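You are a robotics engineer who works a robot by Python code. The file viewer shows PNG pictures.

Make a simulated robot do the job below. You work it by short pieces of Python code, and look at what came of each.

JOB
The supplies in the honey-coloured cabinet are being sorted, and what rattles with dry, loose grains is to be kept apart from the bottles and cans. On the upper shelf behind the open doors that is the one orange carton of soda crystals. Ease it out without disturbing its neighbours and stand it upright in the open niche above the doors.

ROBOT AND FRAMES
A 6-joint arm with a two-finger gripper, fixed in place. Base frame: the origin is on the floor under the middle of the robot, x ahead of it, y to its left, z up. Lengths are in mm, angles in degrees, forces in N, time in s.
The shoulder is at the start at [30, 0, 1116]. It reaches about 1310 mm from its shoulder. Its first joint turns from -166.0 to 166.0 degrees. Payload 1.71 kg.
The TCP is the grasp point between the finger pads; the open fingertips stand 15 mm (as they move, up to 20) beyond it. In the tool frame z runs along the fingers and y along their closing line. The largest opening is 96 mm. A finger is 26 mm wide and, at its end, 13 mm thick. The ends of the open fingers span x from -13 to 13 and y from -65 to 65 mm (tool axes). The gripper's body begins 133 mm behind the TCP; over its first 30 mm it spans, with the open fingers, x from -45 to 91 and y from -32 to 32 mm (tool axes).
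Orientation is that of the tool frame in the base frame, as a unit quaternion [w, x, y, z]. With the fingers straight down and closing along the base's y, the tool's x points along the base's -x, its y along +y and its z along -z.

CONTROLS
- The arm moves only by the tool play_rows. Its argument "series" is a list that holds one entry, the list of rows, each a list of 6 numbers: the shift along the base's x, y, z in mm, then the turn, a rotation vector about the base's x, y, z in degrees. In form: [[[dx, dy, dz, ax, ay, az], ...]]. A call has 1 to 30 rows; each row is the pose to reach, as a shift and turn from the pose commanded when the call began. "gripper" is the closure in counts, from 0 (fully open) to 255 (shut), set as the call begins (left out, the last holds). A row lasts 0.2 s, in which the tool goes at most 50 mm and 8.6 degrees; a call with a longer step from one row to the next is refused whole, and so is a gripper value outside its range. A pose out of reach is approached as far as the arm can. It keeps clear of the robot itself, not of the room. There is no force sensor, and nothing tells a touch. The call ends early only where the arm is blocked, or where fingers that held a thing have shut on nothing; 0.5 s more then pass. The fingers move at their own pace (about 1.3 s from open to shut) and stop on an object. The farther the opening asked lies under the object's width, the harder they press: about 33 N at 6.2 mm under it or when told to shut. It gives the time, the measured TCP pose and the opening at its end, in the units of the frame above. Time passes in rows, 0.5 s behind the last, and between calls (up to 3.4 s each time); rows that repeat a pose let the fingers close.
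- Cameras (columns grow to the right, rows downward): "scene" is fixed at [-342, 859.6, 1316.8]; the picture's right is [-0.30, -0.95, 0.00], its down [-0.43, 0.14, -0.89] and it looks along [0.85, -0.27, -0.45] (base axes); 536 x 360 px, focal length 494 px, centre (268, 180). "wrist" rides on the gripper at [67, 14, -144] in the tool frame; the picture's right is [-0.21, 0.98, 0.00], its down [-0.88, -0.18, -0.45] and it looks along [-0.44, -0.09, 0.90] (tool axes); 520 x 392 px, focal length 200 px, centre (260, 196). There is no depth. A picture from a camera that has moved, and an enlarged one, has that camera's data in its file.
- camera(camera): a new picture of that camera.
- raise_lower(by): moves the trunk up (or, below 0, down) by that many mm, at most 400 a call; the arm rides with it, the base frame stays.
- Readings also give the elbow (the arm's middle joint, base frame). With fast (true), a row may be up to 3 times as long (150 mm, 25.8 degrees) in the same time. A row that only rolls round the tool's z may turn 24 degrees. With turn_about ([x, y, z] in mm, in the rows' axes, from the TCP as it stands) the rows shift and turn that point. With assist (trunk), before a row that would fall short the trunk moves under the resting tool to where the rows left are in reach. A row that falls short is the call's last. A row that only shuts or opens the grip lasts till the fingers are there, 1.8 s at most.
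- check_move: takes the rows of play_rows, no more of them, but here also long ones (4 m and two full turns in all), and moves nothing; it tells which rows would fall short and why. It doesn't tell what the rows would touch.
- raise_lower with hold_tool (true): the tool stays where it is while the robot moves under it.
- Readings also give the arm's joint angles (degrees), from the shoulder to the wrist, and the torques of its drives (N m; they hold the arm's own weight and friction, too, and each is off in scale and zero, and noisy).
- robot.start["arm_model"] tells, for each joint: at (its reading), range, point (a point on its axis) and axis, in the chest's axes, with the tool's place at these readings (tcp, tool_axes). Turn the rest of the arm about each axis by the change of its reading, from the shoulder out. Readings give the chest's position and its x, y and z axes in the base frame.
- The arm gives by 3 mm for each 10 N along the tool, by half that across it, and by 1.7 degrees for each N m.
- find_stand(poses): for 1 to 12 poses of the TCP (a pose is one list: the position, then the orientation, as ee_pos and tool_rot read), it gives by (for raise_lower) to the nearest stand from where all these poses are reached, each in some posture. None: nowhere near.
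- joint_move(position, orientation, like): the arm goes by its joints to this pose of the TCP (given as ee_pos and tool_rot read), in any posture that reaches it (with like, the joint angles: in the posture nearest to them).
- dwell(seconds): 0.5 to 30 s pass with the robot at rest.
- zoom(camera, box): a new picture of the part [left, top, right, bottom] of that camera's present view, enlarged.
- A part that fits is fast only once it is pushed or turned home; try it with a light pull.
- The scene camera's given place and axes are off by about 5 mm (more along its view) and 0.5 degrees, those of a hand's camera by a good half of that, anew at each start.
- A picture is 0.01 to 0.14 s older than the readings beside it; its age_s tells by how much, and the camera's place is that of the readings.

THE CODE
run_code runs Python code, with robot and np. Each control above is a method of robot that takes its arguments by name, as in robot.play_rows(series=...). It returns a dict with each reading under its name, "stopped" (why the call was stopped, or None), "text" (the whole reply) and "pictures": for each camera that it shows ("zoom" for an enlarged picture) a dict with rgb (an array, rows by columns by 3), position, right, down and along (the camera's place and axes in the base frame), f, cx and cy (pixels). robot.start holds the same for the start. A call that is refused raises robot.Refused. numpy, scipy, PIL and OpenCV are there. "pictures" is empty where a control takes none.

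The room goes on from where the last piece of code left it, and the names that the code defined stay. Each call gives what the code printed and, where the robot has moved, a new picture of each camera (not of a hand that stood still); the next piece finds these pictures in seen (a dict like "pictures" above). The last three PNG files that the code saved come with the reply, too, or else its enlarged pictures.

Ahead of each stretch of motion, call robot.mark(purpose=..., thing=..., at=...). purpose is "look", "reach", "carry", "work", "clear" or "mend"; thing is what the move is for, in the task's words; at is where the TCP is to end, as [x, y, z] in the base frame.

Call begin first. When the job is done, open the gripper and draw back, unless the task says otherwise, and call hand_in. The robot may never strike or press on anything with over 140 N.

Request:
begin()

```text
The code runs in /workdir/runs/start0.
time_s: 0.0
ee_pos: [436.0, 332.0, 1051.8]
tool_rot: [-0.001, 0.0, 1.0, 0.001]
gripper_width: 95.8
joint angles: [-40.7, 6.9, 0.0, 130.7, -0.5, 89.3, 40.7]
joint torques: [1.9, -24.84, 0.89, -11.21, -0.48, 0.17, -0.19]
elbow: [74.8, 38.9, 1611.2]
trunk travel left (down, up): [-283.0, 107.0]
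chest position: [16.3, 0.4, 1115.2]
chest axes: [[0.9999, -0.0002, -0.0156], [0.0002, 1.0, -0.0001], [0.0156, 0.0001, 0.9999]]
at 0 s; pictures: scene, wrist
```

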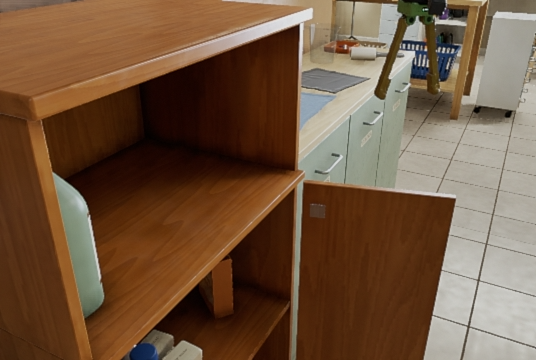

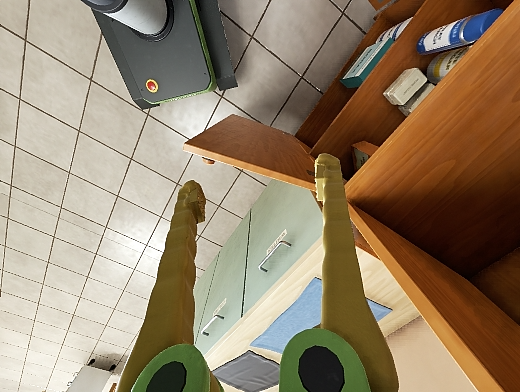

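```python
print(robot.start['text'])
print(robot.start['arm_model'])
for k,p in robot.start['pictures'].items():
    print(k,{a:b for a,b in p.items() if a!='rgb'})
from PIL import Image
for k,p in robot.start['pictures'].items():
    Image.fromarray(p['rgb']).resize((p['rgb'].shape[1]*3,p['rgb'].shape[0]*3),Image.LANCZOS).save(k+'0.png')
```

```text
time_s: 0.0
ee_pos: [436.0, 332.0, 1051.8]
tool_rot: [-0.001, 0.0, 1.0, 0.001]
gripper_width: 95.8
joint angles: [-40.7, 6.9, 0.0, 130.7, -0.5, 89.3, 40.7]
joint torques: [1.9, -24.84, 0.89, -11.21, -0.48, 0.17, -0.19]
elbow: [74.8, 38.9, 1611.2]
trunk travel left (down, up): [-283.0, 107.0]
chest position: [16.3, 0.4, 1115.2]
chest axes: [[0.9999, -0.0002, -0.0156], [0.0002, 1.0, -0.0001], [0.0156, 0.0001, 0.9999]]
{'at': [-40.74, 6.93, 0.0, 130.68, -0.5, 89.33, 40.74], 'range': [[-164.0, 164.0], [-52.0, 84.0], [0.0, 0.0], [28.0, 167.0], [-164.0, 164.0], [-115.0, 115.0], [-172.0, 172.0]], 'point': [[15.3, -0.1, -177.4], [12.6, -0.1, 0.6], [23.9, 11.7, 149.5], [50.5, 39.2, 496.8], [319.9, 267.2, 200.6], [395.7, 332.5, 201.8], [397.6, 332.6, 136.8]], 'axis': [[0.0156, 0.0001, -0.9999], [0.0, 0.0, 0.0], [0.0, 0.0, 0.0], [0.0, 0.0, 0.0], [0.7576, 0.6526, 0.0119], [-0.6523, 0.7577, -0.0188], [0.0301, 0.0011, -0.9996]], 'slides': [False, False, False, False, False, False, False], 'tcp': [403.2, 332.8, -50.1], 'tool_axes': [[-0.9996, 0.0, -0.0301], [0.0, 1.0, 0.0011], [0.0301, 0.0011, -0.9996]]}
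scene {'position': array([-342. ,  859.6, 1316.8]), 'right': array([-0.3027, -0.9531,  0.    ]), 'down': array([-0.4292,  0.1363, -0.8928]), 'along': array([ 0.8509, -0.2703, -0.4504]), 'f': 494.5, 'cx': 268.0, 'cy': 180.0, 'age_s': 0.025}
wrist {'position': array([ 369.2,  347.3, 1197.3]), 'right': array([0.2059, 0.9786, 0.0018]), 'down': array([ 0.876 , -0.1851,  0.4454]), 'along': array([ 0.4362, -0.0901, -0.8953]), 'f': 199.5, 'cx': 260.0, 'cy': 196.0, 'age_s': 0.049}
at 0 s; pictures: scene0.png, wrist0.png
```

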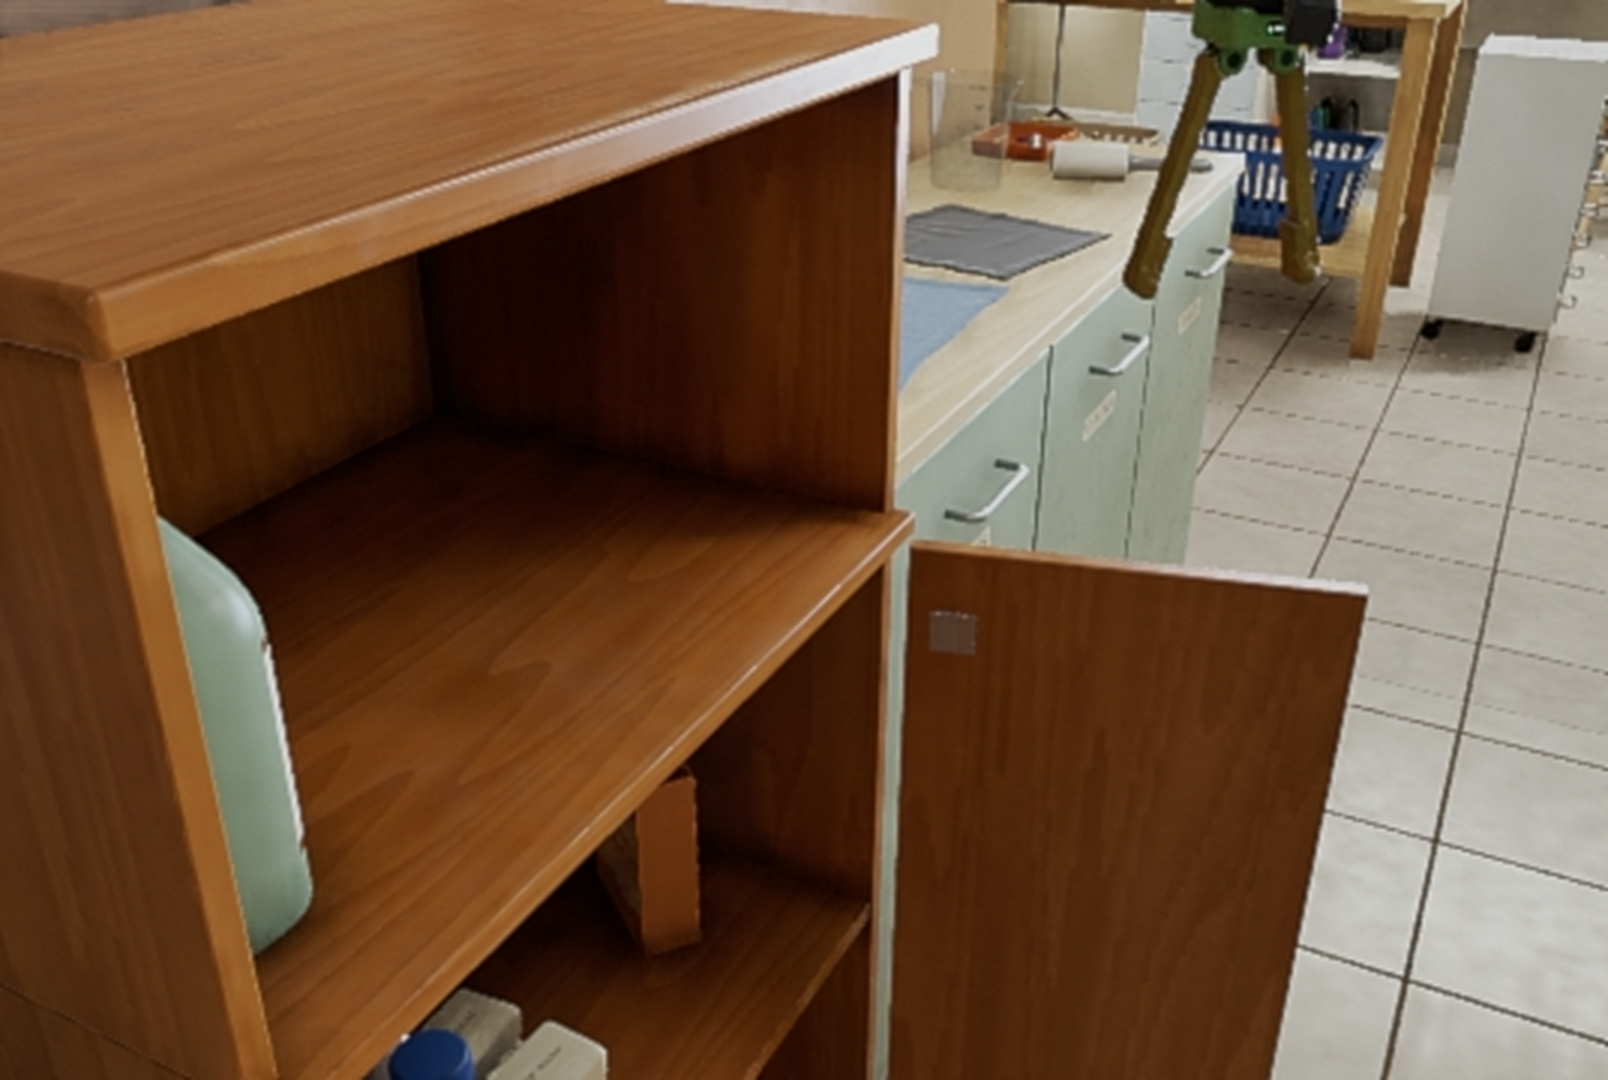

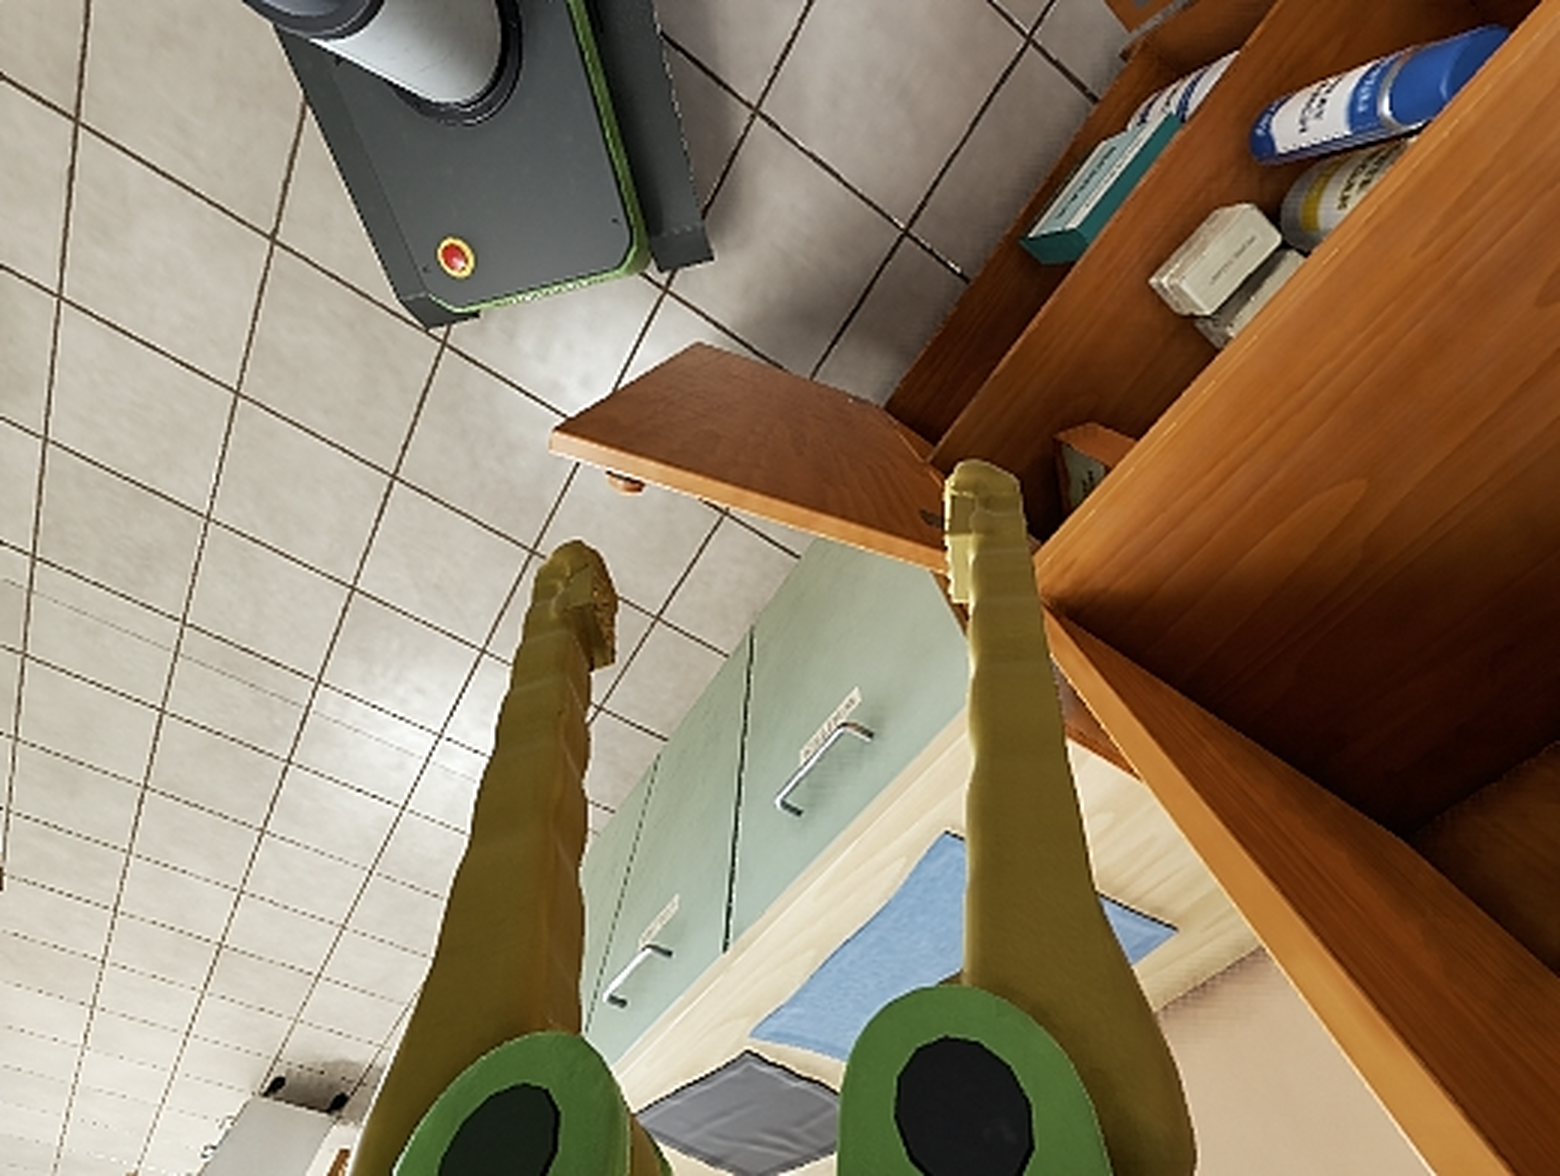

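```python
P0=robot.start['pictures']
def ray(p,u,v):
    d=p['along']+p['right']*(u-p['cx'])/p['f']+p['down']*(v-p['cy'])/p['f']
    return np.array(p['position'],float),d/np.linalg.norm(d)
def tri(*obs):
    A=np.zeros((3,3));b=np.zeros(3);rs=[]
    for p,u,v in obs:
        o,d=ray(p,u,v);M=np.eye(3)-np.outer(d,d);A+=M;b+=M@o;rs.append((o,M))
    X=np.linalg.solve(A,b)
    return X.round(1),[round(float(np.linalg.norm(M@(X-o))),1) for o,M in rs]
def atz(p,u,v,z):
    o,d=ray(p,u,v);return (o+d*(z-o[2])/d[2]).round(1)
def proj(p,X):
    d=np.array(X,float)-p['position'];w=d@p['along']
    return np.array([p['cx']+p['f']*(d@p['right'])/w,p['cy']+p['f']*(d@p['down'])/w])
def zoom(cam,box,name,gam=1.0):
    r=robot.zoom(camera=cam,box=box);p=r['pictures']['zoom']
    im=(255*(p['rgb']/255.)**gam).astype(np.uint8)
    I=Image.fromarray(im);I=I.resize((I.width*2,I.height*2),Image.LANCZOS);I.save(name+'.png')
    q=dict(p);q['f']=p['f']*2;q['cx']=p['cx']*2;q['cy']=p['cy']*2;q['rgb']=np.array(I)
    print(name,I.size,q['f'],q['cx'],q['cy'])
    return q
zs1=zoom('scene',[170,240,310,334],'zs1',0.7)
zw1=zoom('wrist',[300,120,400,210],'zw1',0.7)
zs2=zoom('scene',[270,150,470,284],'zs2',0.8)
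```

```text
zs1 (1072, 720) 3786.8 750.4 -459.4
zw1 (1040, 784) 1737.6 -264.0 662.0
zs2 (1072, 720) 2650.8 -10.8 161.6
at 0 s; pictures: zs1.png, zw1.png, zs2.png
```

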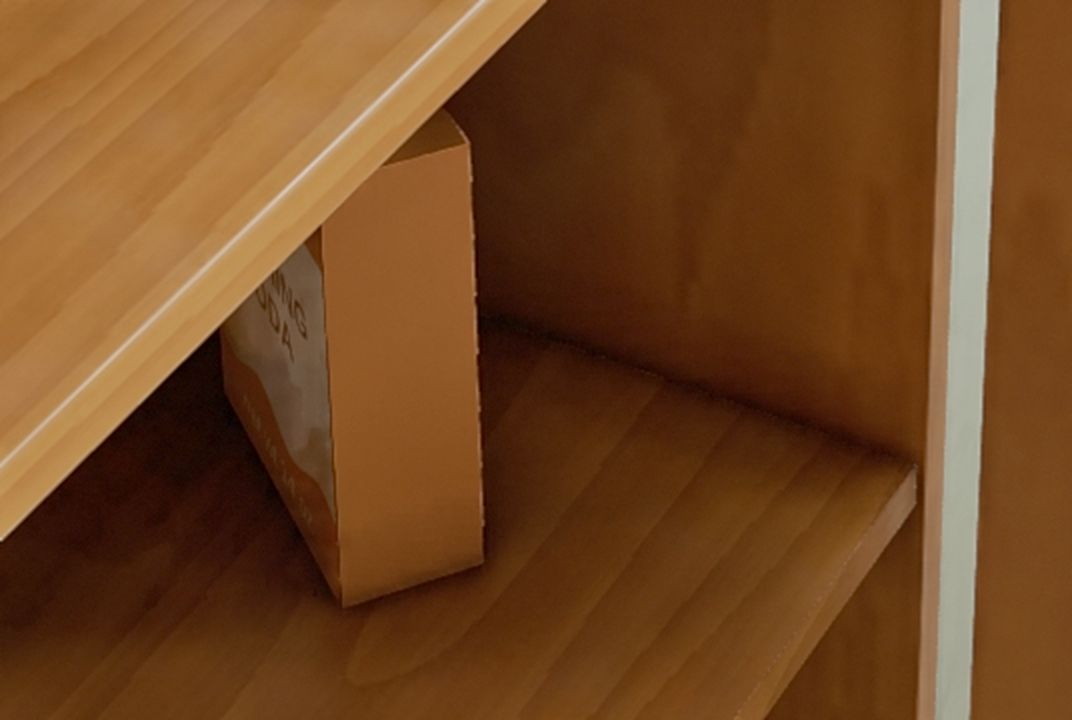

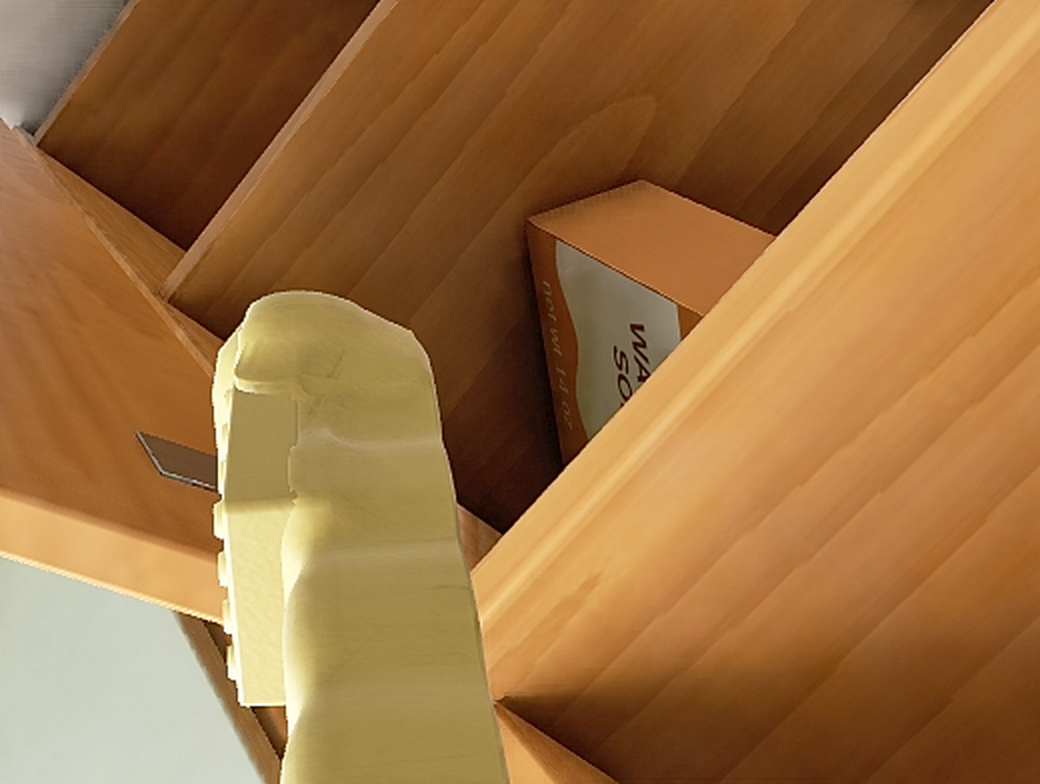

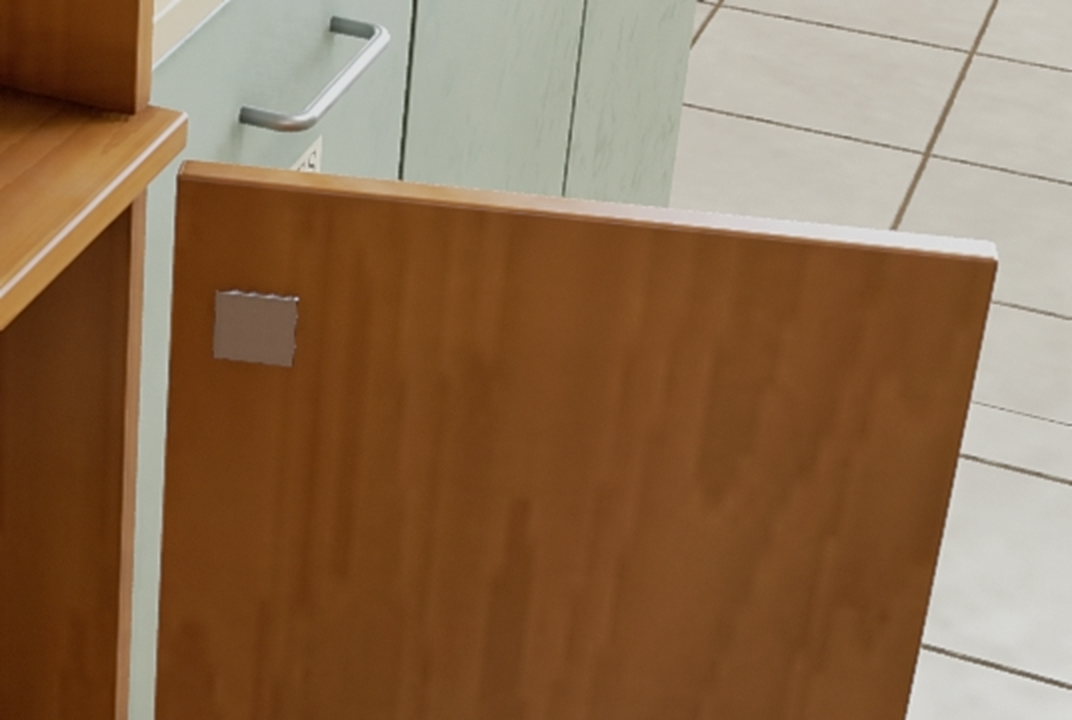

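```python
S=P0['scene'];W=P0['wrist']
print('carton front-left bottom',tri((zs1,343,607),(zw1,641,180)))
print('carton front-right bottom',tri((zs1,484,563),(zw1,527,219)))
print('shelf right front corner',tri((zs1,914,465),(zw1,170,299)))
print('niche wall corner',tri((zs2,136,113),(zw1,497,702)))
print('door top outer inner corner',tri((zs2,997,260),(W,551/3,432/3)))
print('hinge plate',tri((zs2,294,366),(zw1,137,432)))
print('niche back right corner',tri((S,436/3,412/3),(W,1402/3,838/3)))
zs3=zoom('scene',[0,0,320,215],'zs3',0.7)
zs4=zoom('scene',[0,160,298,360],'zs4',0.7)
zw2=zoom('wrist',[320,0,520,150],'zw2',0.7)
```

```text
carton front-left bottom (array([592.9, 697. , 451.3]), [5.1, 5.1])
carton front-right bottom (array([599. , 648.8, 452.2]), [4.5, 4.5])
shelf right front corner (array([602.2, 496.7, 451.9]), [4.7, 4.7])
niche wall corner (array([602.1, 491. , 826.6]), [4.2, 4.2])
door top outer inner corner (array([421.4, 189.1, 803.7]), [4.0, 4.0])
hinge plate (array([557.2, 431.2, 717.5]), [4.2, 4.2])
niche back right corner (array([909.1, 798.8, 826.9]), [4.8, 4.8])
zs3 (1072, 720) 1656.2 897.4 602.8
zs4 (1072, 720) 1779.0 964.0 72.4
zw2 (1040, 784) 1037.2 -312.0 1019.2
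at 0 s; pictures: zs3.png, zs4.png, zw2.png
```

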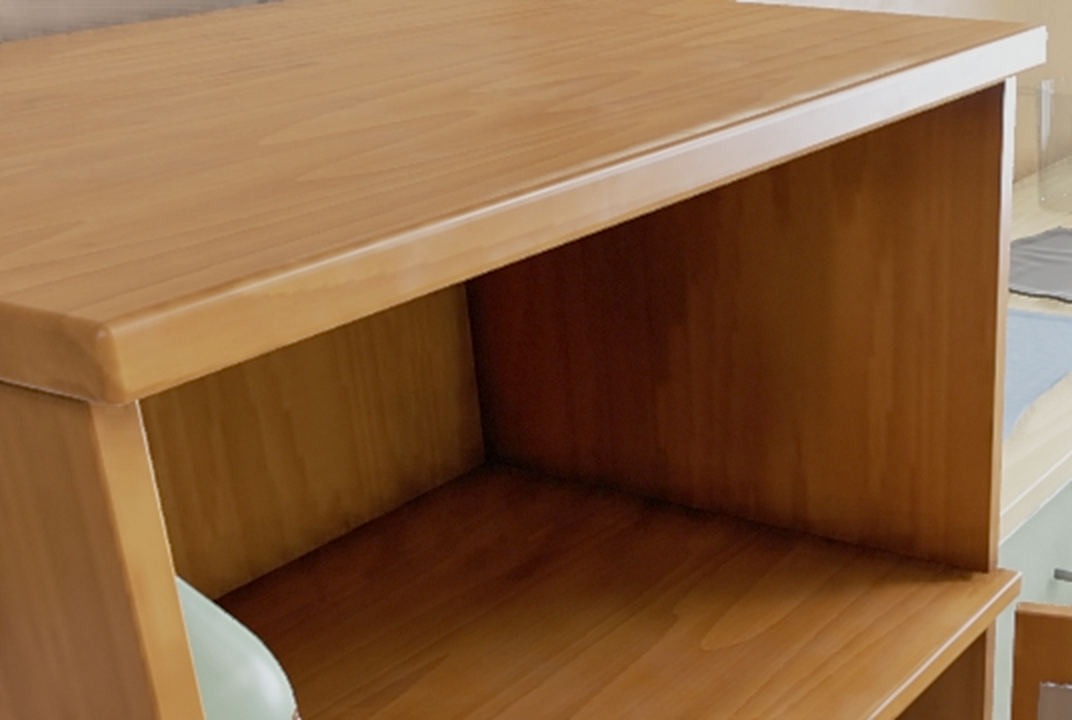

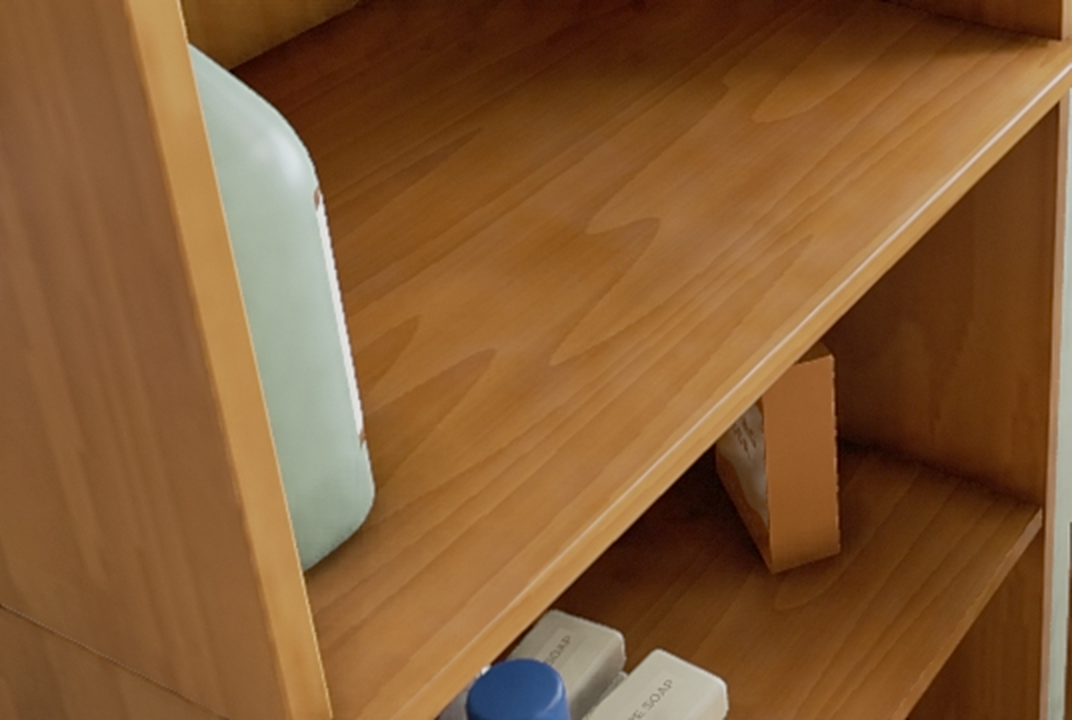

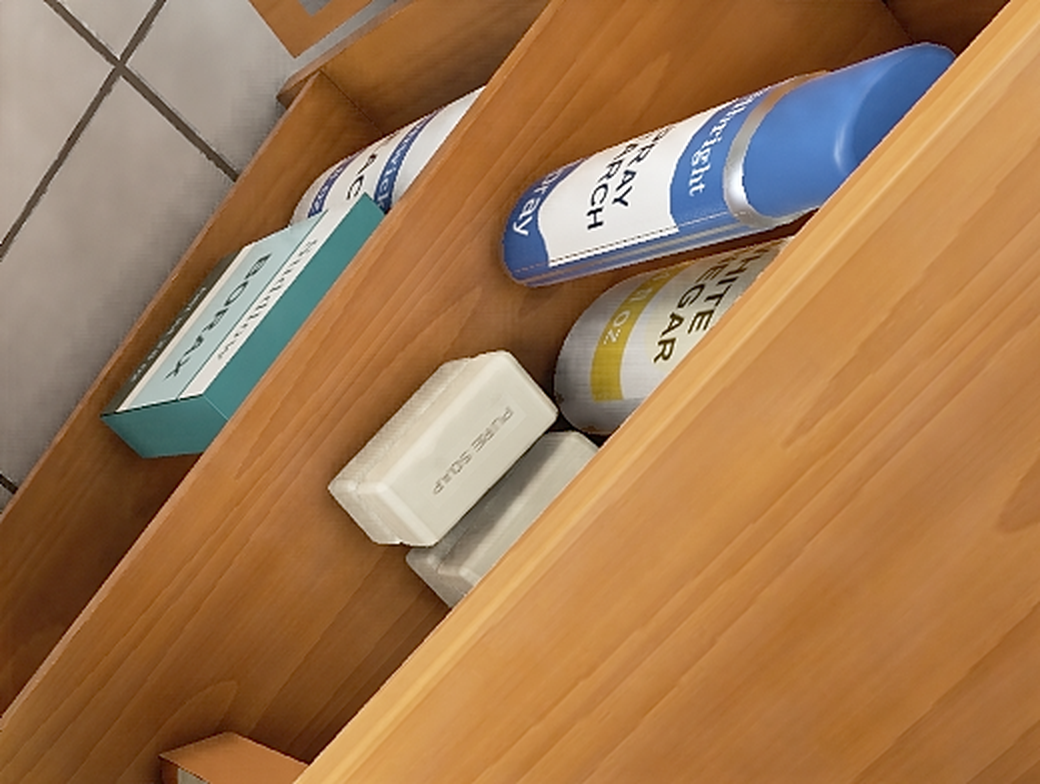

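```python
c=np.sqrt(.5)
def cab(X):X=np.array(X,float);return np.array([(X[0]+X[1])*c,(X[1]-X[0])*c,X[2]]).round(1)
def base(U):U=np.array(U,float);return np.array([(U[0]-U[1])*c,(U[0]+U[1])*c,U[2]])
def atplane(p,u,v,n,dd):
    o,d=ray(p,u,v);n=np.array(n,float);return o+d*(dd-o@n)/(d@n)
def above(p,u,v,X):
    o,d=ray(p,u,v);t=((np.array(X)[:2]-o[:2])@d[:2])/(d[:2]@d[:2]);return (o+t*d).round(1)
for nm,p,u,v in [('s FL',zs1,343,607),('s FR',zs1,484,563),('s BL',zs1,224,393),('w FL',zw1,641,180),('w FR',zw1,527,219),('w R edge',zw1,563,465)]:
    X=atz(p,u,v,452);print(nm,X,cab(X))
print('top',above(zs1,469,141,atz(zs1,484,563,452)))
for nm,p,u,v,z in [('niche front edge',zs4,1068,68,827),('niche front edge',zs4,700,425,827),('left wall',zs4,333,718,827),('jug',zs4,374,500,835),('jug',zs4,305,570,827),('shelf front w',zw2,550,0,452),('shelf front w',zw2,0,732,452),('niche front w',zw2,1010,0,820),('niche front w',zw2,295,782,820),('spray',zw2,503,235,452),('spray',zw2,530,287,452),('vin',zw2,555,380,452),('soap',zw2,330,487,452),('soap',zw2,443,364,452),('left wall on shelf',zw2,885,3,452),('left wall on shelf',zw2,920,40,452)]:
    X=atz(p,u,v,z);print(nm,X,cab(X))
print('niche ceiling',above(zs3,1004,82,atz(zs3,989,572,827)))
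print('top',cab(atplane(zs3,1045,28,[c,c,0],752)),cab(atplane(zs3,1045,62,[c,c,0],752)),cab(atplane(zs3,125,400,[c,c,0],752)))
X,e=tri((zs4,517,685),(zw2,900,115));print('spray top',X,cab(X),e)
X,e=tri((zs4,659,650),(zw2,430,543));print('soap top',X,cab(X),e)
X,e=tri((zs4,725,683),(zw2,380,487));print('soap top',X,cab(X),e)
print('door',cab([421.4,189.1,803.7]),cab([557.2,431.2,717.5]))
```

```text
s FL [597.7 700.2 452. ] [917.8  72.5 452. ]
s FR [603.9 651.4 452. ] [887.6  33.6 452. ]
s BL [715.3 717.4 452. ] [1013.1    1.5  452. ]
w FL [589.2 692.1 452. ] [906.   72.8 452. ]
w FR [595.9 644.9 452. ] [877.4  34.6 452. ]
w R edge [712.2 660.1 452. ] [970.4 -36.8 452. ]
top [603.8 650.7 621.6]
niche front edge [569.7 502.9 827. ] [758.4 -47.2 827. ]
niche front edge [291.  780.1 827. ] [757.4 345.8 827. ]
left wall [165.6 933.7 827. ] [777.3 543.1 827. ]
jug [272.5 916.5 835. ] [840.7 455.4 835. ]
jug [247.7 944.2 827. ] [842.8 492.5 827. ]
shelf front w [227.3 853.9 452. ] [764.5 443.1 452. ]
shelf front w [556.3 534.4 452. ] [771.2 -15.5 452. ]
niche front w [323.2 727.  820. ] [742.6 285.5 820. ]
niche front w [504.2 546.1 820. ] [742.7  29.6 820. ]
spray [330.2 843.2 452. ] [829.7 362.7 452. ]
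spray [359.9 862.4 452. ] [864.3 355.3 452. ]
vin [412.9 884.4 452. ] [917.3 333.4 452. ]
soap [445.  752.6 452. ] [846.8 217.5 452. ]
soap [389.9 816.  452. ] [852.7 301.3 452. ]
left wall on shelf [ 265.8 1031.5  452. ] [917.3 541.4 452. ]
left wall on shelf [ 286.2 1054.8  452. ] [948.2 543.5 452. ]
niche ceiling [ 608.6  491.2 1149.9]
top [ 752.   -81.2 1182.3] [ 752.   -83.2 1163.1] [ 752.   564.8 1161.9]
spray top [335.  870.2 652.4] [852.2 378.4 652.4] [5.5, 5.5]
soap top [486.1 788.1 508.5] [901.  213.5 508.5] [5.1, 5.1]
soap top [448.  754.9 508.9] [850.6 217.  508.9] [4.4, 4.4]
door [ 431.7 -164.3  803.7] [698.9 -89.1 717.5]
at 0 s; pictures: none, as the robot has not moved
```

```python
zg=zoom('scene',[330,0,490,107],'zg',0.7)
zw3=zoom('wrist',[330,0,450,90],'zw3',0.7)
from scipy.spatial.transform import Rotation as R, Slerp
def Rtool(head,pitch,camup=False):
    h,p=np.radians([head,pitch])
    z=np.array([np.cos(h)*np.cos(p),np.sin(h)*np.cos(p),-np.sin(p)])
    y=np.array([-np.sin(h),np.cos(h),0])*(-1 if camup else 1)
    return R.from_matrix(np.c_[np.cross(y,z),y,z])
def q(r):x=r.as_quat();return [float(x[3]),float(x[0]),float(x[1]),float(x[2])]
def fromq(w):return R.from_quat([w[1],w[2],w[3],w[0]])
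for pitch in (15,25,35):
    r=Rtool(7.7,pitch)
    poses=[[640,678,570]+q(r),[500,660,590]+q(r),list(base([630,150,600]))+q(r),list(base([630,150,980]))+q(r),list(base([880,150,950]))+q(r)]
    print(pitch,robot.find_stand(poses=[[float(a) for a in p] for p in poses])['text'])
```

```text
zg (1072, 720) 3313.4 -415.4 1206.0
zw3 (1040, 784) 1728.8 -606.6 1698.6
15 by: None
25 by: None
35 by: None
at 0 s; pictures: scene, wrist, zg.png, zw3.png
```

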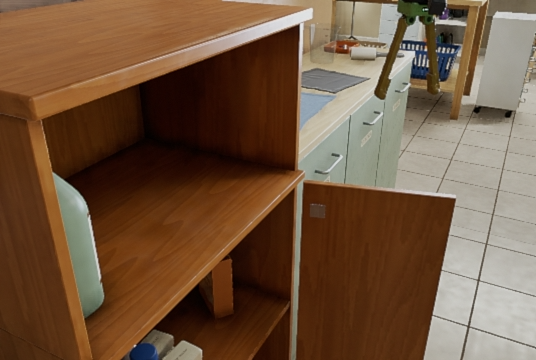

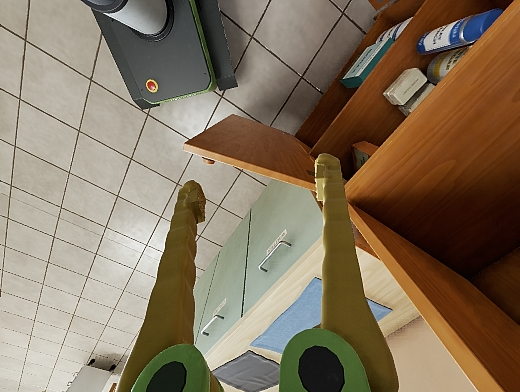

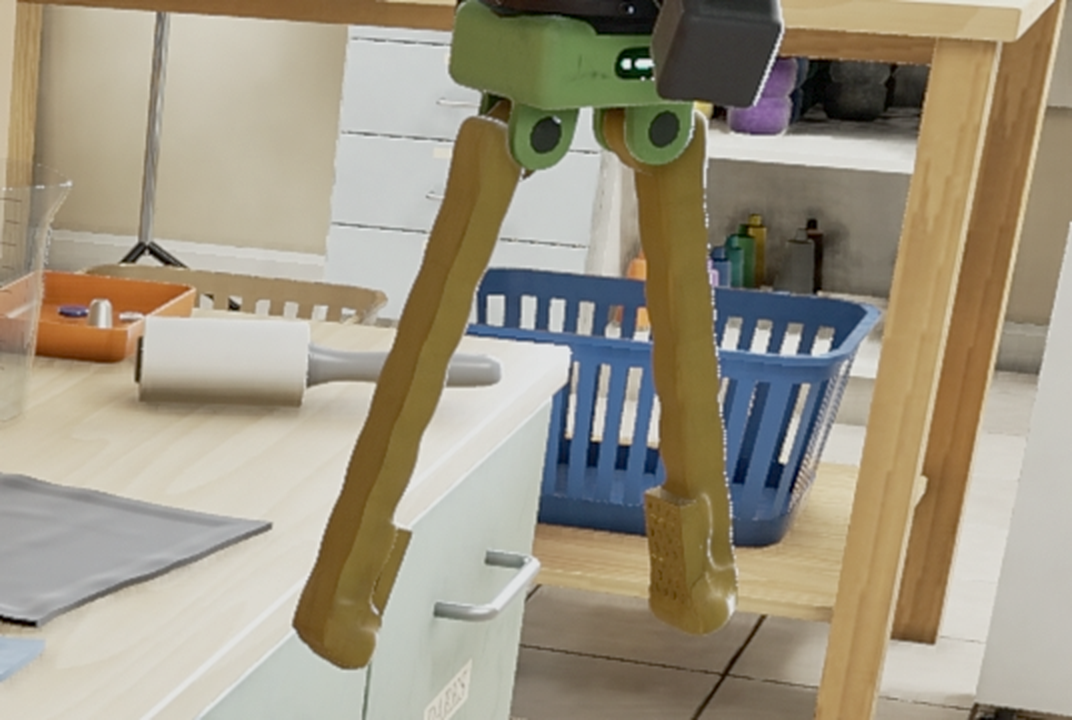

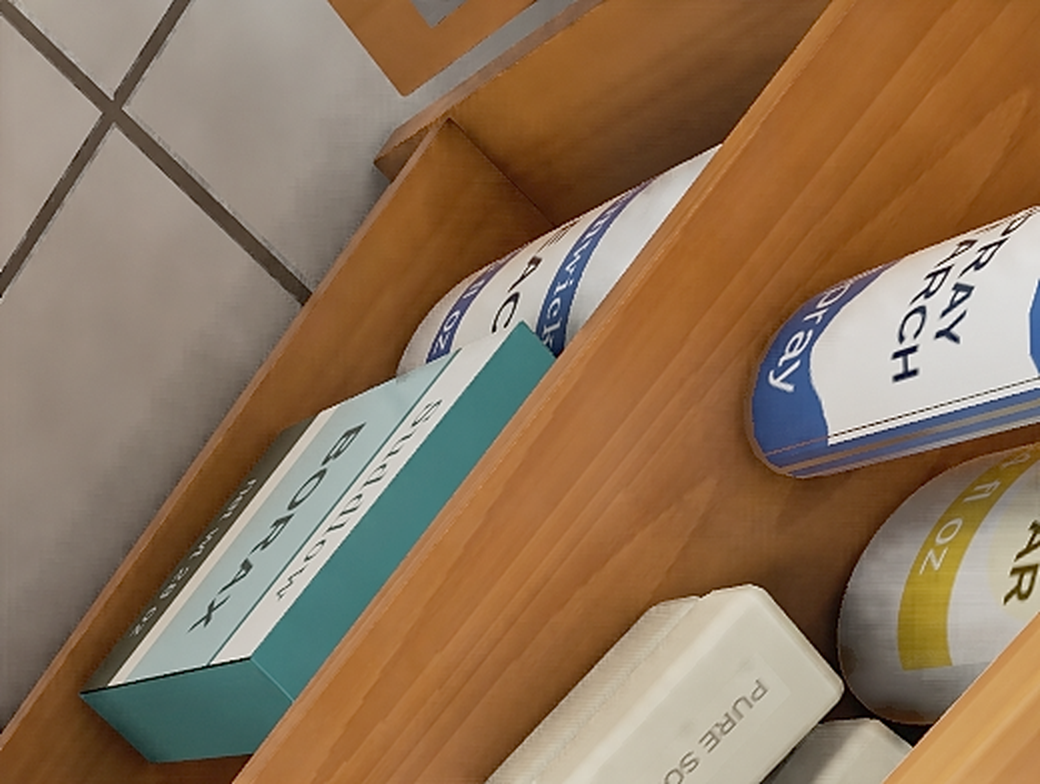

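```python
st=robot.start
print([k for k in st.keys()])
CH=np.array([[0.9999, -0.0002, -0.0156], [0.0002, 1.0, -0.0001], [0.0156, 0.0001, 0.9999]]).T
def ik(pos,r,dz=0):
    M=CH.T@r.as_matrix()
    p=CH.T@(np.array(pos,float)-np.array([16.3,0.4,1115.2]))-np.array([12.6,0,0.6+dz])
    w=p-252*M[:,2]
    az=np.arctan2(w[1],w[0]);rr=np.hypot(w[0],w[1])-100;h=w[2]
    D=np.hypot(rr,h);l1,l2=499.3,460.7
    ca=(l1*l1+D*D-l2*l2)/(2*l1*D)
    if abs(ca)>1:return None
    el=np.arctan2(h,rr)+np.arccos(ca)
    j2=90-np.degrees(el);E=np.array([l1*np.cos(el),l1*np.sin(el)])
    j4=np.degrees(np.arctan2(rr-E[0],h-E[1]))
    L=R.from_euler('z',-az).as_matrix()@M
    # L = Rx(j5) Ry(j6) Rx(j7) * T0
    T0=np.array([[0,0,1],[0,1,0],[-1,0,0]])
    a=R.from_matrix(L@T0.T).as_euler('XYX',degrees=True)
    return np.array([-np.degrees(az),j2+.7,j4+.7,*a]).round(1)
print(ik(st['ee_pos'],fromq(st['tool_rot'])))
for pitch in (15,25,35):
    r=Rtool(7.7,pitch)
    for p in ([640,678,570],[500,660,590],base([630,150,600]),base([630,150,980]),base([880,150,950])):
        print(pitch,np.round(p),robot.find_stand(poses=[[float(a) for a in list(p)+q(r)]])['text'],ik(p,r,-200),ik(p,r,-280))
```

```text
['stopped', 'text', 'time_s', 'ee_pos', 'tool_rot', 'gripper_width', 'joint angles', 'joint torques', 'elbow', 'trunk travel left (down, up)', 'chest position', 'chest axes', 'pictures', 'arm_model']
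[-39.3   9.1 131.2  -0.4  89.3  39.3]
15 [640 678 570] by: -100.0 [-59.7  72.9 158.8 -72.3  53.3  79.1] [-59.7  64.5 155.  -72.3  53.3  79.1]
15 [500 660 590] by: -200.0 [-69.3  68.2 167.  -74.1  62.6  82.4] [-69.3  59.2 162.4 -74.1  62.6  82.4]
15 [339. 552. 600.] by: None [ -81.6   65.8 -175.7  -75.3   74.5   85.9] [-81.6  55.  178.4 -75.3  74.5  85.9]
15 [339. 552. 980.] by: None [-82.3  15.4 140.6 -75.4  75.1  86. ] [-82.3   7.7 128.9 -75.4  75.1  86. ]
15 [516. 728. 950.] by: 0.0 [-70.4  36.3 131.7 -74.2  63.6  82.7] [-70.4  30.8 123.4 -74.2  63.6  82.7]
25 [640 678 570] by: -100.0 [-58.8  68.9 156.  -60.1  55.1  71.7] [-58.8  60.7 151.6 -60.1  55.1  71.7]
25 [500 660 590] by: -200.0 [-68.2  63.8 164.  -62.8  63.4  76.9] [-68.2  54.9 158.7 -62.8  63.4  76.9]
25 [339. 552. 600.] by: None [ -80.1   60.3 -179.   -64.9   74.1   82.5] [-80.1  49.3 174.  -64.9  74.1  82.5]
25 [339. 552. 980.] by: 0.0 [-80.8  11.6 134.4 -64.9  74.6  82.8] [-80.8   5.  122.9 -64.9  74.6  82.8]
25 [516. 728. 950.] by: 0.0 [-69.4  33.9 127.  -63.1  64.4  77.5] [-69.4  29.  118.4 -63.1  64.4  77.5]
35 [640 678 570] by: -100.0 [-57.6  65.6 152.5 -48.5  57.8  64.6] [-57.6  57.7 147.7 -48.5  57.8  64.6]
35 [500 660 590] by: -100.0 [-66.7  59.9 160.5 -51.7  64.8  71.3] [-66.7  51.3 154.6 -51.7  64.8  71.3]
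35 [339. 552. 600.] by: None [-78.   55.1 177.1 -54.3  73.8  78.5] [-78.   44.2 169.2 -54.3  73.8  78.5]
35 [339. 552. 980.] by: 0.0 [-78.6   8.9 128.7 -54.4  74.3  78.9] [-78.6   3.3 117.6 -54.4  74.3  78.9]
35 [516. 728. 950.] by: 0.0 [-68.   32.5 122.3 -52.1  65.8  72.2] [-68.   28.2 113.6 -52.1  65.8  72.2]
at 0 s; pictures: scene, wrist
```

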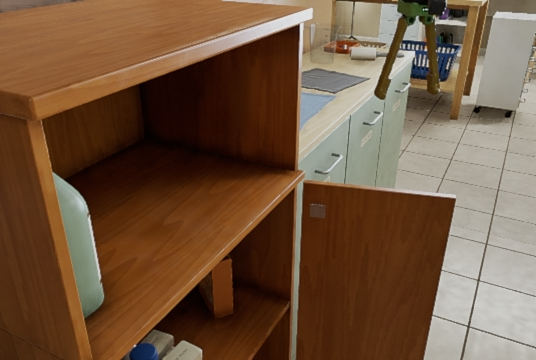

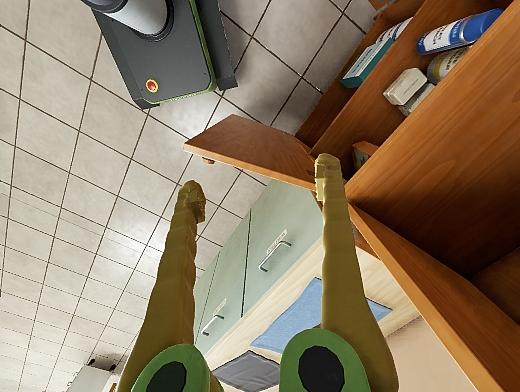

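```python
def ik(pos,r,dz=0):
    M=CH.T@r.as_matrix()
    p=CH.T@(np.array(pos,float)-np.array([16.3,0.4,1115.2]))-np.array([30,0,0.+dz])
    w=p-252*M[:,2]
    az=np.arctan2(w[1],w[0]);rr=np.hypot(w[0],w[1])-100;h=w[2]
    D=np.hypot(rr,h);l1,l2=500,460
    ca=(l1*l1+D*D-l2*l2)/(2*l1*D)
    if abs(ca)>1:return None
    el=np.arctan2(h,rr)+np.arccos(ca)
    j2=90-np.degrees(el);E=np.array([l1*np.cos(el),l1*np.sin(el)])
    j4=np.degrees(np.arctan2(rr-E[0],h-E[1]))%360
    L=R.from_euler('z',-az).as_matrix()@M
    T0=np.array([[0,0,1],[0,1,0],[-1,0,0]])
    a=R.from_matrix(L@T0.T).as_euler('XYX',degrees=True)
    return np.array([-np.degrees(az),j2,j4,*a]).round(1)
print(ik(st['ee_pos'],fromq(st['tool_rot'])))
X=atplane(zw3,452,120,[-c,c,0],543);print('left wall bottom',cab(X))
for uv in [(403,96),(330,0)]:print('left door',cab(atz(zw3,*uv,X[2]-15)))
r0=fromq(st['tool_rot']);p0=np.array(st['ee_pos'])
for uv in [(411,531),(385,610),(394,525),(418,455),(440,395),(466,335),(490,268),(520,180),(545,133),(662,128),(680,505),(682,585),(375,640)]:
    X=atplane(zg,*uv,[1,0,0],436-11);print(uv,r0.inv().apply(X-p0).round(1))
Rg=Rtool(7.7,20)
print(ik(base([650,240,960]),Rg,0))
for U in ([650,240,700],[720,187,640],[800,127,600],[850,89,585],[929,28,570],[650,240,800],[650,240,980],[900,170,950]):
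    print(U,base(U).round(),ik(base(U),Rg,-260))
def rows_to(p_from,r_from,pts,rots):
    return [[*map(float,(np.array(p)-p_from)),*map(float,(r*r_from.inv()).as_rotvec(degrees=True))] for p,r in zip(pts,rots)]
def ease(n,a=0.25):
    t=np.linspace(0,1,2001);v=np.minimum(1,np.minimum(t,1-t)/a);v=np.sin(v*np.pi/2);s=np.cumsum(v);s/=s[-1]
    return np.interp(np.arange(1,n+1)/n,t,s)
pA=base([650,240,970])
s=ease(13)
sl=Slerp([0,1],R.concatenate([r0,Rg]))
pts=[p0+(pA-p0)*k for k in s];rots=[sl(k) for k in s]
for p,r in zip(pts,rots):print(cab(p),ik(p,r))
rows=rows_to(p0,r0,pts,rots)
print(robot.check_move(series=[rows])['text'])
```

```text
[-40.5   7.1 130.9  -0.4  89.3  40.5]
left wall bottom [775.3 543.   75.3]
left door [751.1 543.3  60.3]
left door [693.2 548.8  60.3]
(411, 531) [ 11.1  51.4 -26.2]
(385, 610) [11.  56.6 -4.9]
(394, 525) [ 11.1  56.8 -28.2]
(418, 455) [ 11.1  51.9 -46.7]
(440, 395) [ 11.1  47.4 -62.3]
(466, 335) [ 11.2  41.7 -77.6]
(490, 268) [ 11.2  37.  -94.5]
(520, 180) [  11.2   31.3 -116.4]
(545, 133) [  11.3   25.7 -127.8]
(662, 128) [  11.3   -9.1 -127.5]
(680, 505) [ 11.1 -32.1 -26.7]
(682, 585) [ 11.  -36.8  -3.8]
(375, 640) [11.  58.6  3.3]
[-89.1  43.2 160.3 -70.7  81.9  87. ]
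[650, 240, 700] [290. 629. 700.] [-88.7  43.2 160.3 -70.7  81.5  86.9]
[720, 187, 640] [377. 641. 640.] [-80.5  51.  163.7 -70.1  73.8  84.1]
[800, 127, 600] [476. 655. 600.] [-72.1  56.8 162.7 -69.   65.9  81. ]
[850, 89, 585] [538. 664. 585.] [-67.3  59.5 160.4 -68.1  61.5  79. ]
[929, 28, 570] [637. 677. 570.] [-60.6  63.3 155.2 -66.5  55.3  76. ]
[650, 240, 800] [290. 629. 800.] [-88.8  31.5 149.1 -70.7  81.6  87. ]
[650, 240, 980] [290. 629. 980.] [-89.1  14.6 126.3 -70.7  81.9  87. ]
[900, 170, 950] [516. 757. 950.] [-71.9  32.4 121.  -69.   65.8  80.9]
[ 545.5  -66.5 1050. ] [-41.8   6.9 131.2  -1.4  88.1  41.7]
[ 552.1  -47.1 1044.9] [-45.4   6.6 132.4  -4.4  84.9  45. ]
[ 561.4  -19.8 1037.8] [-50.6   6.9 134.4  -9.3  81.1  50.2]
[ 571.4    9.6 1030.1] [-56.3   8.2 137.  -15.4  78.1  56.1]
[ 581.5   39.1 1022.4] [-61.9  10.4 140.  -22.2  76.1  62.2]
[ 591.5   68.6 1014.7] [-67.3  13.5 143.3 -29.4  75.3  68. ]
[ 601.6   98.1 1007. ] [-72.3  17.4 146.7 -36.8  75.4  73.3]
[611.6 127.5 999.3] [-76.8  22.  150.  -44.1  76.3  77.8]
[621.7 157.  991.7] [-80.8  27.  153.1 -51.3  77.6  81.4]
[631.7 186.5 984. ] [-84.2  32.2 155.8 -58.3  79.2  84.1]
[641.  213.7 976.9] [-86.9  37.2 157.8 -64.7  80.6  85.9]
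[647.6 233.1 971.8] [-88.5  40.7 158.9 -69.1  81.6  86.8]
[650. 240. 970.] [-89.1  42.  159.2 -70.7  81.9  87. ]
would fall short: row 6, 7, 8, 9, 10, 11, 12, 13 (row 6: the arm would meet the robot's body; short by 10.0 mm and 2.0 degrees; no clear posture reaches the last pose from here; it does with the tool turned by [5.0, 1.0, 14.0] degrees about the base axes; with assist the robot looks for a place from which the rows are in reach)
at 0 s; pictures: scene, wrist
```

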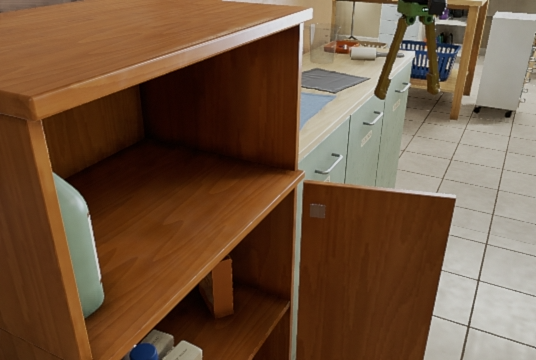

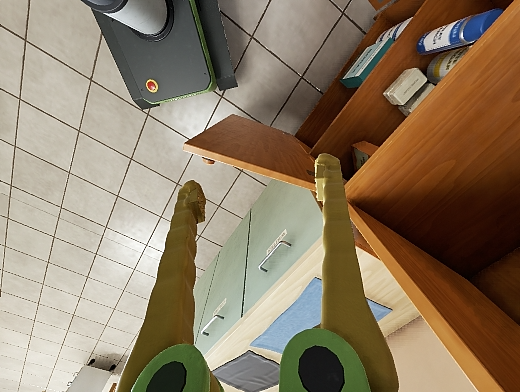

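```python
def chk(pts,rots,pf=None,rf=None):
    pf=p0 if pf is None else pf; rf=r0 if rf is None else rf
    return robot.check_move(series=[rows_to(pf,rf,pts,rots)])['text']
def fs(p,r):return robot.find_stand(poses=[[float(a) for a in list(p)+q(r)]])['text']
for U in ([650,240,970],[650,150,970],[650,60,970],[650,240,1050],[650,240,880],[700,240,970]):
    for h,pi in ((0,90),(7.7,20),(7.7,35),(25,20),(45,20)):
        r=Rtool(h,pi)
        print(U,h,pi,ik(base(U),r),fs(base(U),r),chk([base(U)],[r])[:170])
```

```text
[650, 240, 970] 0 90 [-69.   29.6 134.7  -0.8  89.7  69. ] by: 0.0 would fall short: row 1 (row 1: the arm would meet the robot's body; short by 274.0 mm and 0.0 degrees; another posture of the arm reaches the last pose; with assist the 
[650, 240, 970] 7.7 20 [-89.1  42.  159.2 -70.7  81.9  87. ] by: None would fall short: row 1 (row 1: the arm would meet the robot's body; short by 199.0 mm and 41.0 degrees; no clear posture reaches the last pose from here; it does with th
[650, 240, 970] 7.7 35 [-86.3  35.3 152.4 -55.4  80.6  83.4] by: 100.0 would fall short: row 1 (row 1: the arm would meet the robot's body; short by 200.0 mm and 33.0 degrees; the last pose is in reach with the trunk moved by 50.0 mm; with a
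[650, 240, 970] 25 20 [-86.8  39.2 165.7 -68.5  63.6  79.7] by: 0.0 would fall short: row 1 (row 1: the arm would meet the robot's body; short by 177.0 mm and 39.0 degrees; another posture of the arm reaches the last pose; with assist the
[650, 240, 970] 45 20 [-80.5  37.2 171.8 -59.   40.   64.6] by: -100.0 would fall short: row 1 (row 1: the arm would meet the robot's body; short by 158.0 mm and 38.0 degrees; the last pose is in reach with the trunk moved by -50.0 mm; with 
[650, 150, 970] 0 90 [-61.6  26.9 136.5  -0.8  89.6  61.6] by: 0.0 would fall short: row 1 (row 1: the arm would meet the robot's body; short by 207.0 mm and 0.0 degrees; another posture of the arm reaches the last pose; with assist the 
[650, 150, 970] 7.7 20 [-82.2  39.4 164.7 -70.2  75.4  84.7] by: 0.0 would fall short: row 1 (row 1: the arm would meet the robot's body; short by 143.0 mm and 39.0 degrees; another posture of the arm reaches the last pose; with assist the
[650, 150, 970] 7.7 35 [-79.2  32.  156.7 -54.5  74.8  79.3] by: 0.0 would fall short: row 1 (row 1: the arm would meet the robot's body; short by 142.0 mm and 31.0 degrees; another posture of the arm reaches the last pose; with assist the
[650, 150, 970] 25 20 [-78.6  37.4 171.1 -66.7  56.1  76.1] by: -100.0 would fall short: row 1 (row 1: the arm would meet the robot's body; short by 127.0 mm and 36.0 degrees; the last pose is in reach with the trunk moved by -50.0 mm; with 
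[650, 150, 970] 45 20 [-70.5  36.3 176.8 -51.   31.8  54.8] by: -100.0 would fall short: row 1 (row 1: the arm would meet the robot's body; short by 113.0 mm and 36.0 degrees; the last pose is in reach with the trunk moved by -100.0 mm; with
[650, 60, 970] 0 90 [-53.7  25.1 137.6  -0.7  89.5  53.7] by: 0.0 would fall short: row 1 (row 1: the arm would meet the robot's body; short by 143.0 mm and 0.0 degrees; another posture of the arm reaches the last pose; with assist the 
[650, 60, 970] 7.7 20 [-73.7  37.6 169.5 -69.2  67.5  81.6] by: -100.0 would fall short: row 1 (row 1: the arm would meet the robot's body; short by 100.0 mm and 37.0 degrees; the last pose is in reach with the trunk moved by -50.0 mm; with 
[650, 60, 970] 7.7 35 [-70.7  29.5 160.2 -52.8  68.   73.9] by: 0.0 would fall short: row 1 (row 1: the arm would meet the robot's body; short by 98.0 mm and 29.0 degrees; another posture of the arm reaches the last pose; with assist the 
[650, 60, 970] 25 20 [-68.6  36.4 175.7 -63.3  47.   70.7] by: -100.0 would fall short: row 1 (row 1: the arm would meet the robot's body; short by 88.0 mm and 34.0 degrees; the last pose is in reach with the trunk moved by -50.0 mm; with a
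[650, 60, 970] 45 20 [-58.6  36.  180.2 -34.1  23.6  35.8] by: -200.0 would fall short: row 1 (row 1: the arm would meet the robot's body; short by 81.0 mm and 35.0 degrees; the last pose is in reach with the trunk moved by -150.0 mm; with 
[650, 240, 1050] 0 90 [-69.1  23.5 125.6  -0.8  89.7  69.1] by: 0.0 would fall short: row 1 (row 1: the arm would meet the robot's body; short by 226.0 mm and 0.0 degrees; another posture of the arm reaches the last pose; with assist the 
[650, 240, 1050] 7.7 20 [-89.2  32.6 150.3 -70.7  82.   87.1] by: None would fall short: row 1 (row 1: the arm would meet the robot's body; short by 147.0 mm and 31.0 degrees; no clear posture reaches the last pose from here; it does with th
[650, 240, 1050] 7.7 35 [-86.4  26.7 142.8 -55.4  80.7  83.5] by: 100.0 would fall short: row 1 (row 1: the arm would meet the robot's body; short by 134.0 mm and 23.0 degrees; the last pose is in reach with the trunk moved by 100.0 mm; with 
[650, 240, 1050] 25 20 [-86.9  28.4 155.3 -68.5  63.7  79.7] by: None would fall short: row 1 (row 1: the arm would meet the robot's body; short by 118.0 mm and 27.0 degrees; no clear posture reaches the last pose from here; it does with th
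[650, 240, 1050] 45 20 [-80.7  24.7 159.8 -59.1  40.2  64.7] by: 0.0 would fall short: row 1 (row 1: the arm would meet the robot's body; short by 89.0 mm and 22.0 degrees; another posture of the arm reaches the last pose; with assist the 
[650, 240, 880] 0 90 [-68.9  37.8 144.4  -0.8  89.7  68.9] by: 0.0 would fall short: row 1 (row 1: the arm would meet the robot's body; short by 320.0 mm and 0.0 degrees; another posture of the arm reaches the last pose; with assist the 
[650, 240, 880] 7.7 20 [-88.9  53.  167.7 -70.7  81.7  87. ] by: None would fall short: row 1 (row 1: the arm would meet the robot's body; short by 266.0 mm and 50.0 degrees; no clear posture reaches the last pose from here; it does with th
[650, 240, 880] 7.7 35 [-86.2  46.  161.9 -55.3  80.5  83.4] by: 0.0 would fall short: row 1 (row 1: the arm would meet the robot's body; short by 275.0 mm and 41.0 degrees; another posture of the arm reaches the last pose; with assist the
[650, 240, 880] 25 20 [-86.6  51.6 175.3 -68.4  63.4  79.6] by: -100.0 would fall short: row 1 (row 1: the arm would meet the robot's body; short by 253.0 mm and 50.0 degrees; the last pose is in reach with the trunk moved by -100.0 mm; with
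[650, 240, 880] 45 20 [-80.4  51.4 182.8 -58.9  39.9  64.5] by: -200.0 would fall short: row 1 (row 1: the arm would meet the robot's body; short by 237.0 mm and 52.0 degrees; the last pose is in reach with the trunk moved by -150.0 mm; with
[700, 240, 970] 0 90 [-67.4  33.5 131.6  -0.8  89.7  67.3] by: 0.0 would fall short: row 1 (row 1: the arm would meet the robot's body; short by 302.0 mm and 0.0 degrees; another posture of the arm reaches the last pose; with assist the 
[700, 240, 970] 7.7 20 [-85.9  43.7 155.8 -70.5  78.9  86. ] by: 0.0 would fall short: row 1 (row 1: the arm would meet the robot's body; short by 231.0 mm and 45.0 degrees; another posture of the arm reaches the last pose; with assist the
[700, 240, 970] 7.7 35 [-83.3  37.6 149.2 -55.   78.2  81.7] by: 0.0 would fall short: row 1 (row 1: the arm would meet the robot's body; short by 240.0 mm and 37.0 degrees; another posture of the arm reaches the last pose; with assist the
[700, 240, 970] 25 20 [-83.4  40.6 161.9 -67.8  60.5  78.2] by: 0.0 would fall short: row 1 (row 1: the arm would meet the robot's body; short by 210.0 mm and 43.0 degrees; another posture of the arm reaches the last pose; with assist the
[700, 240, 970] 45 20 [-77.3  38.3 167.5 -56.8  37.3  61.8] by: -100.0 would fall short: row 1 (row 1: the arm would meet the robot's body; short by 190.0 mm and 43.0 degrees; the last pose is in reach with the trunk moved by -50.0 mm; with
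at 0 s; pictures: scene, wrist
```

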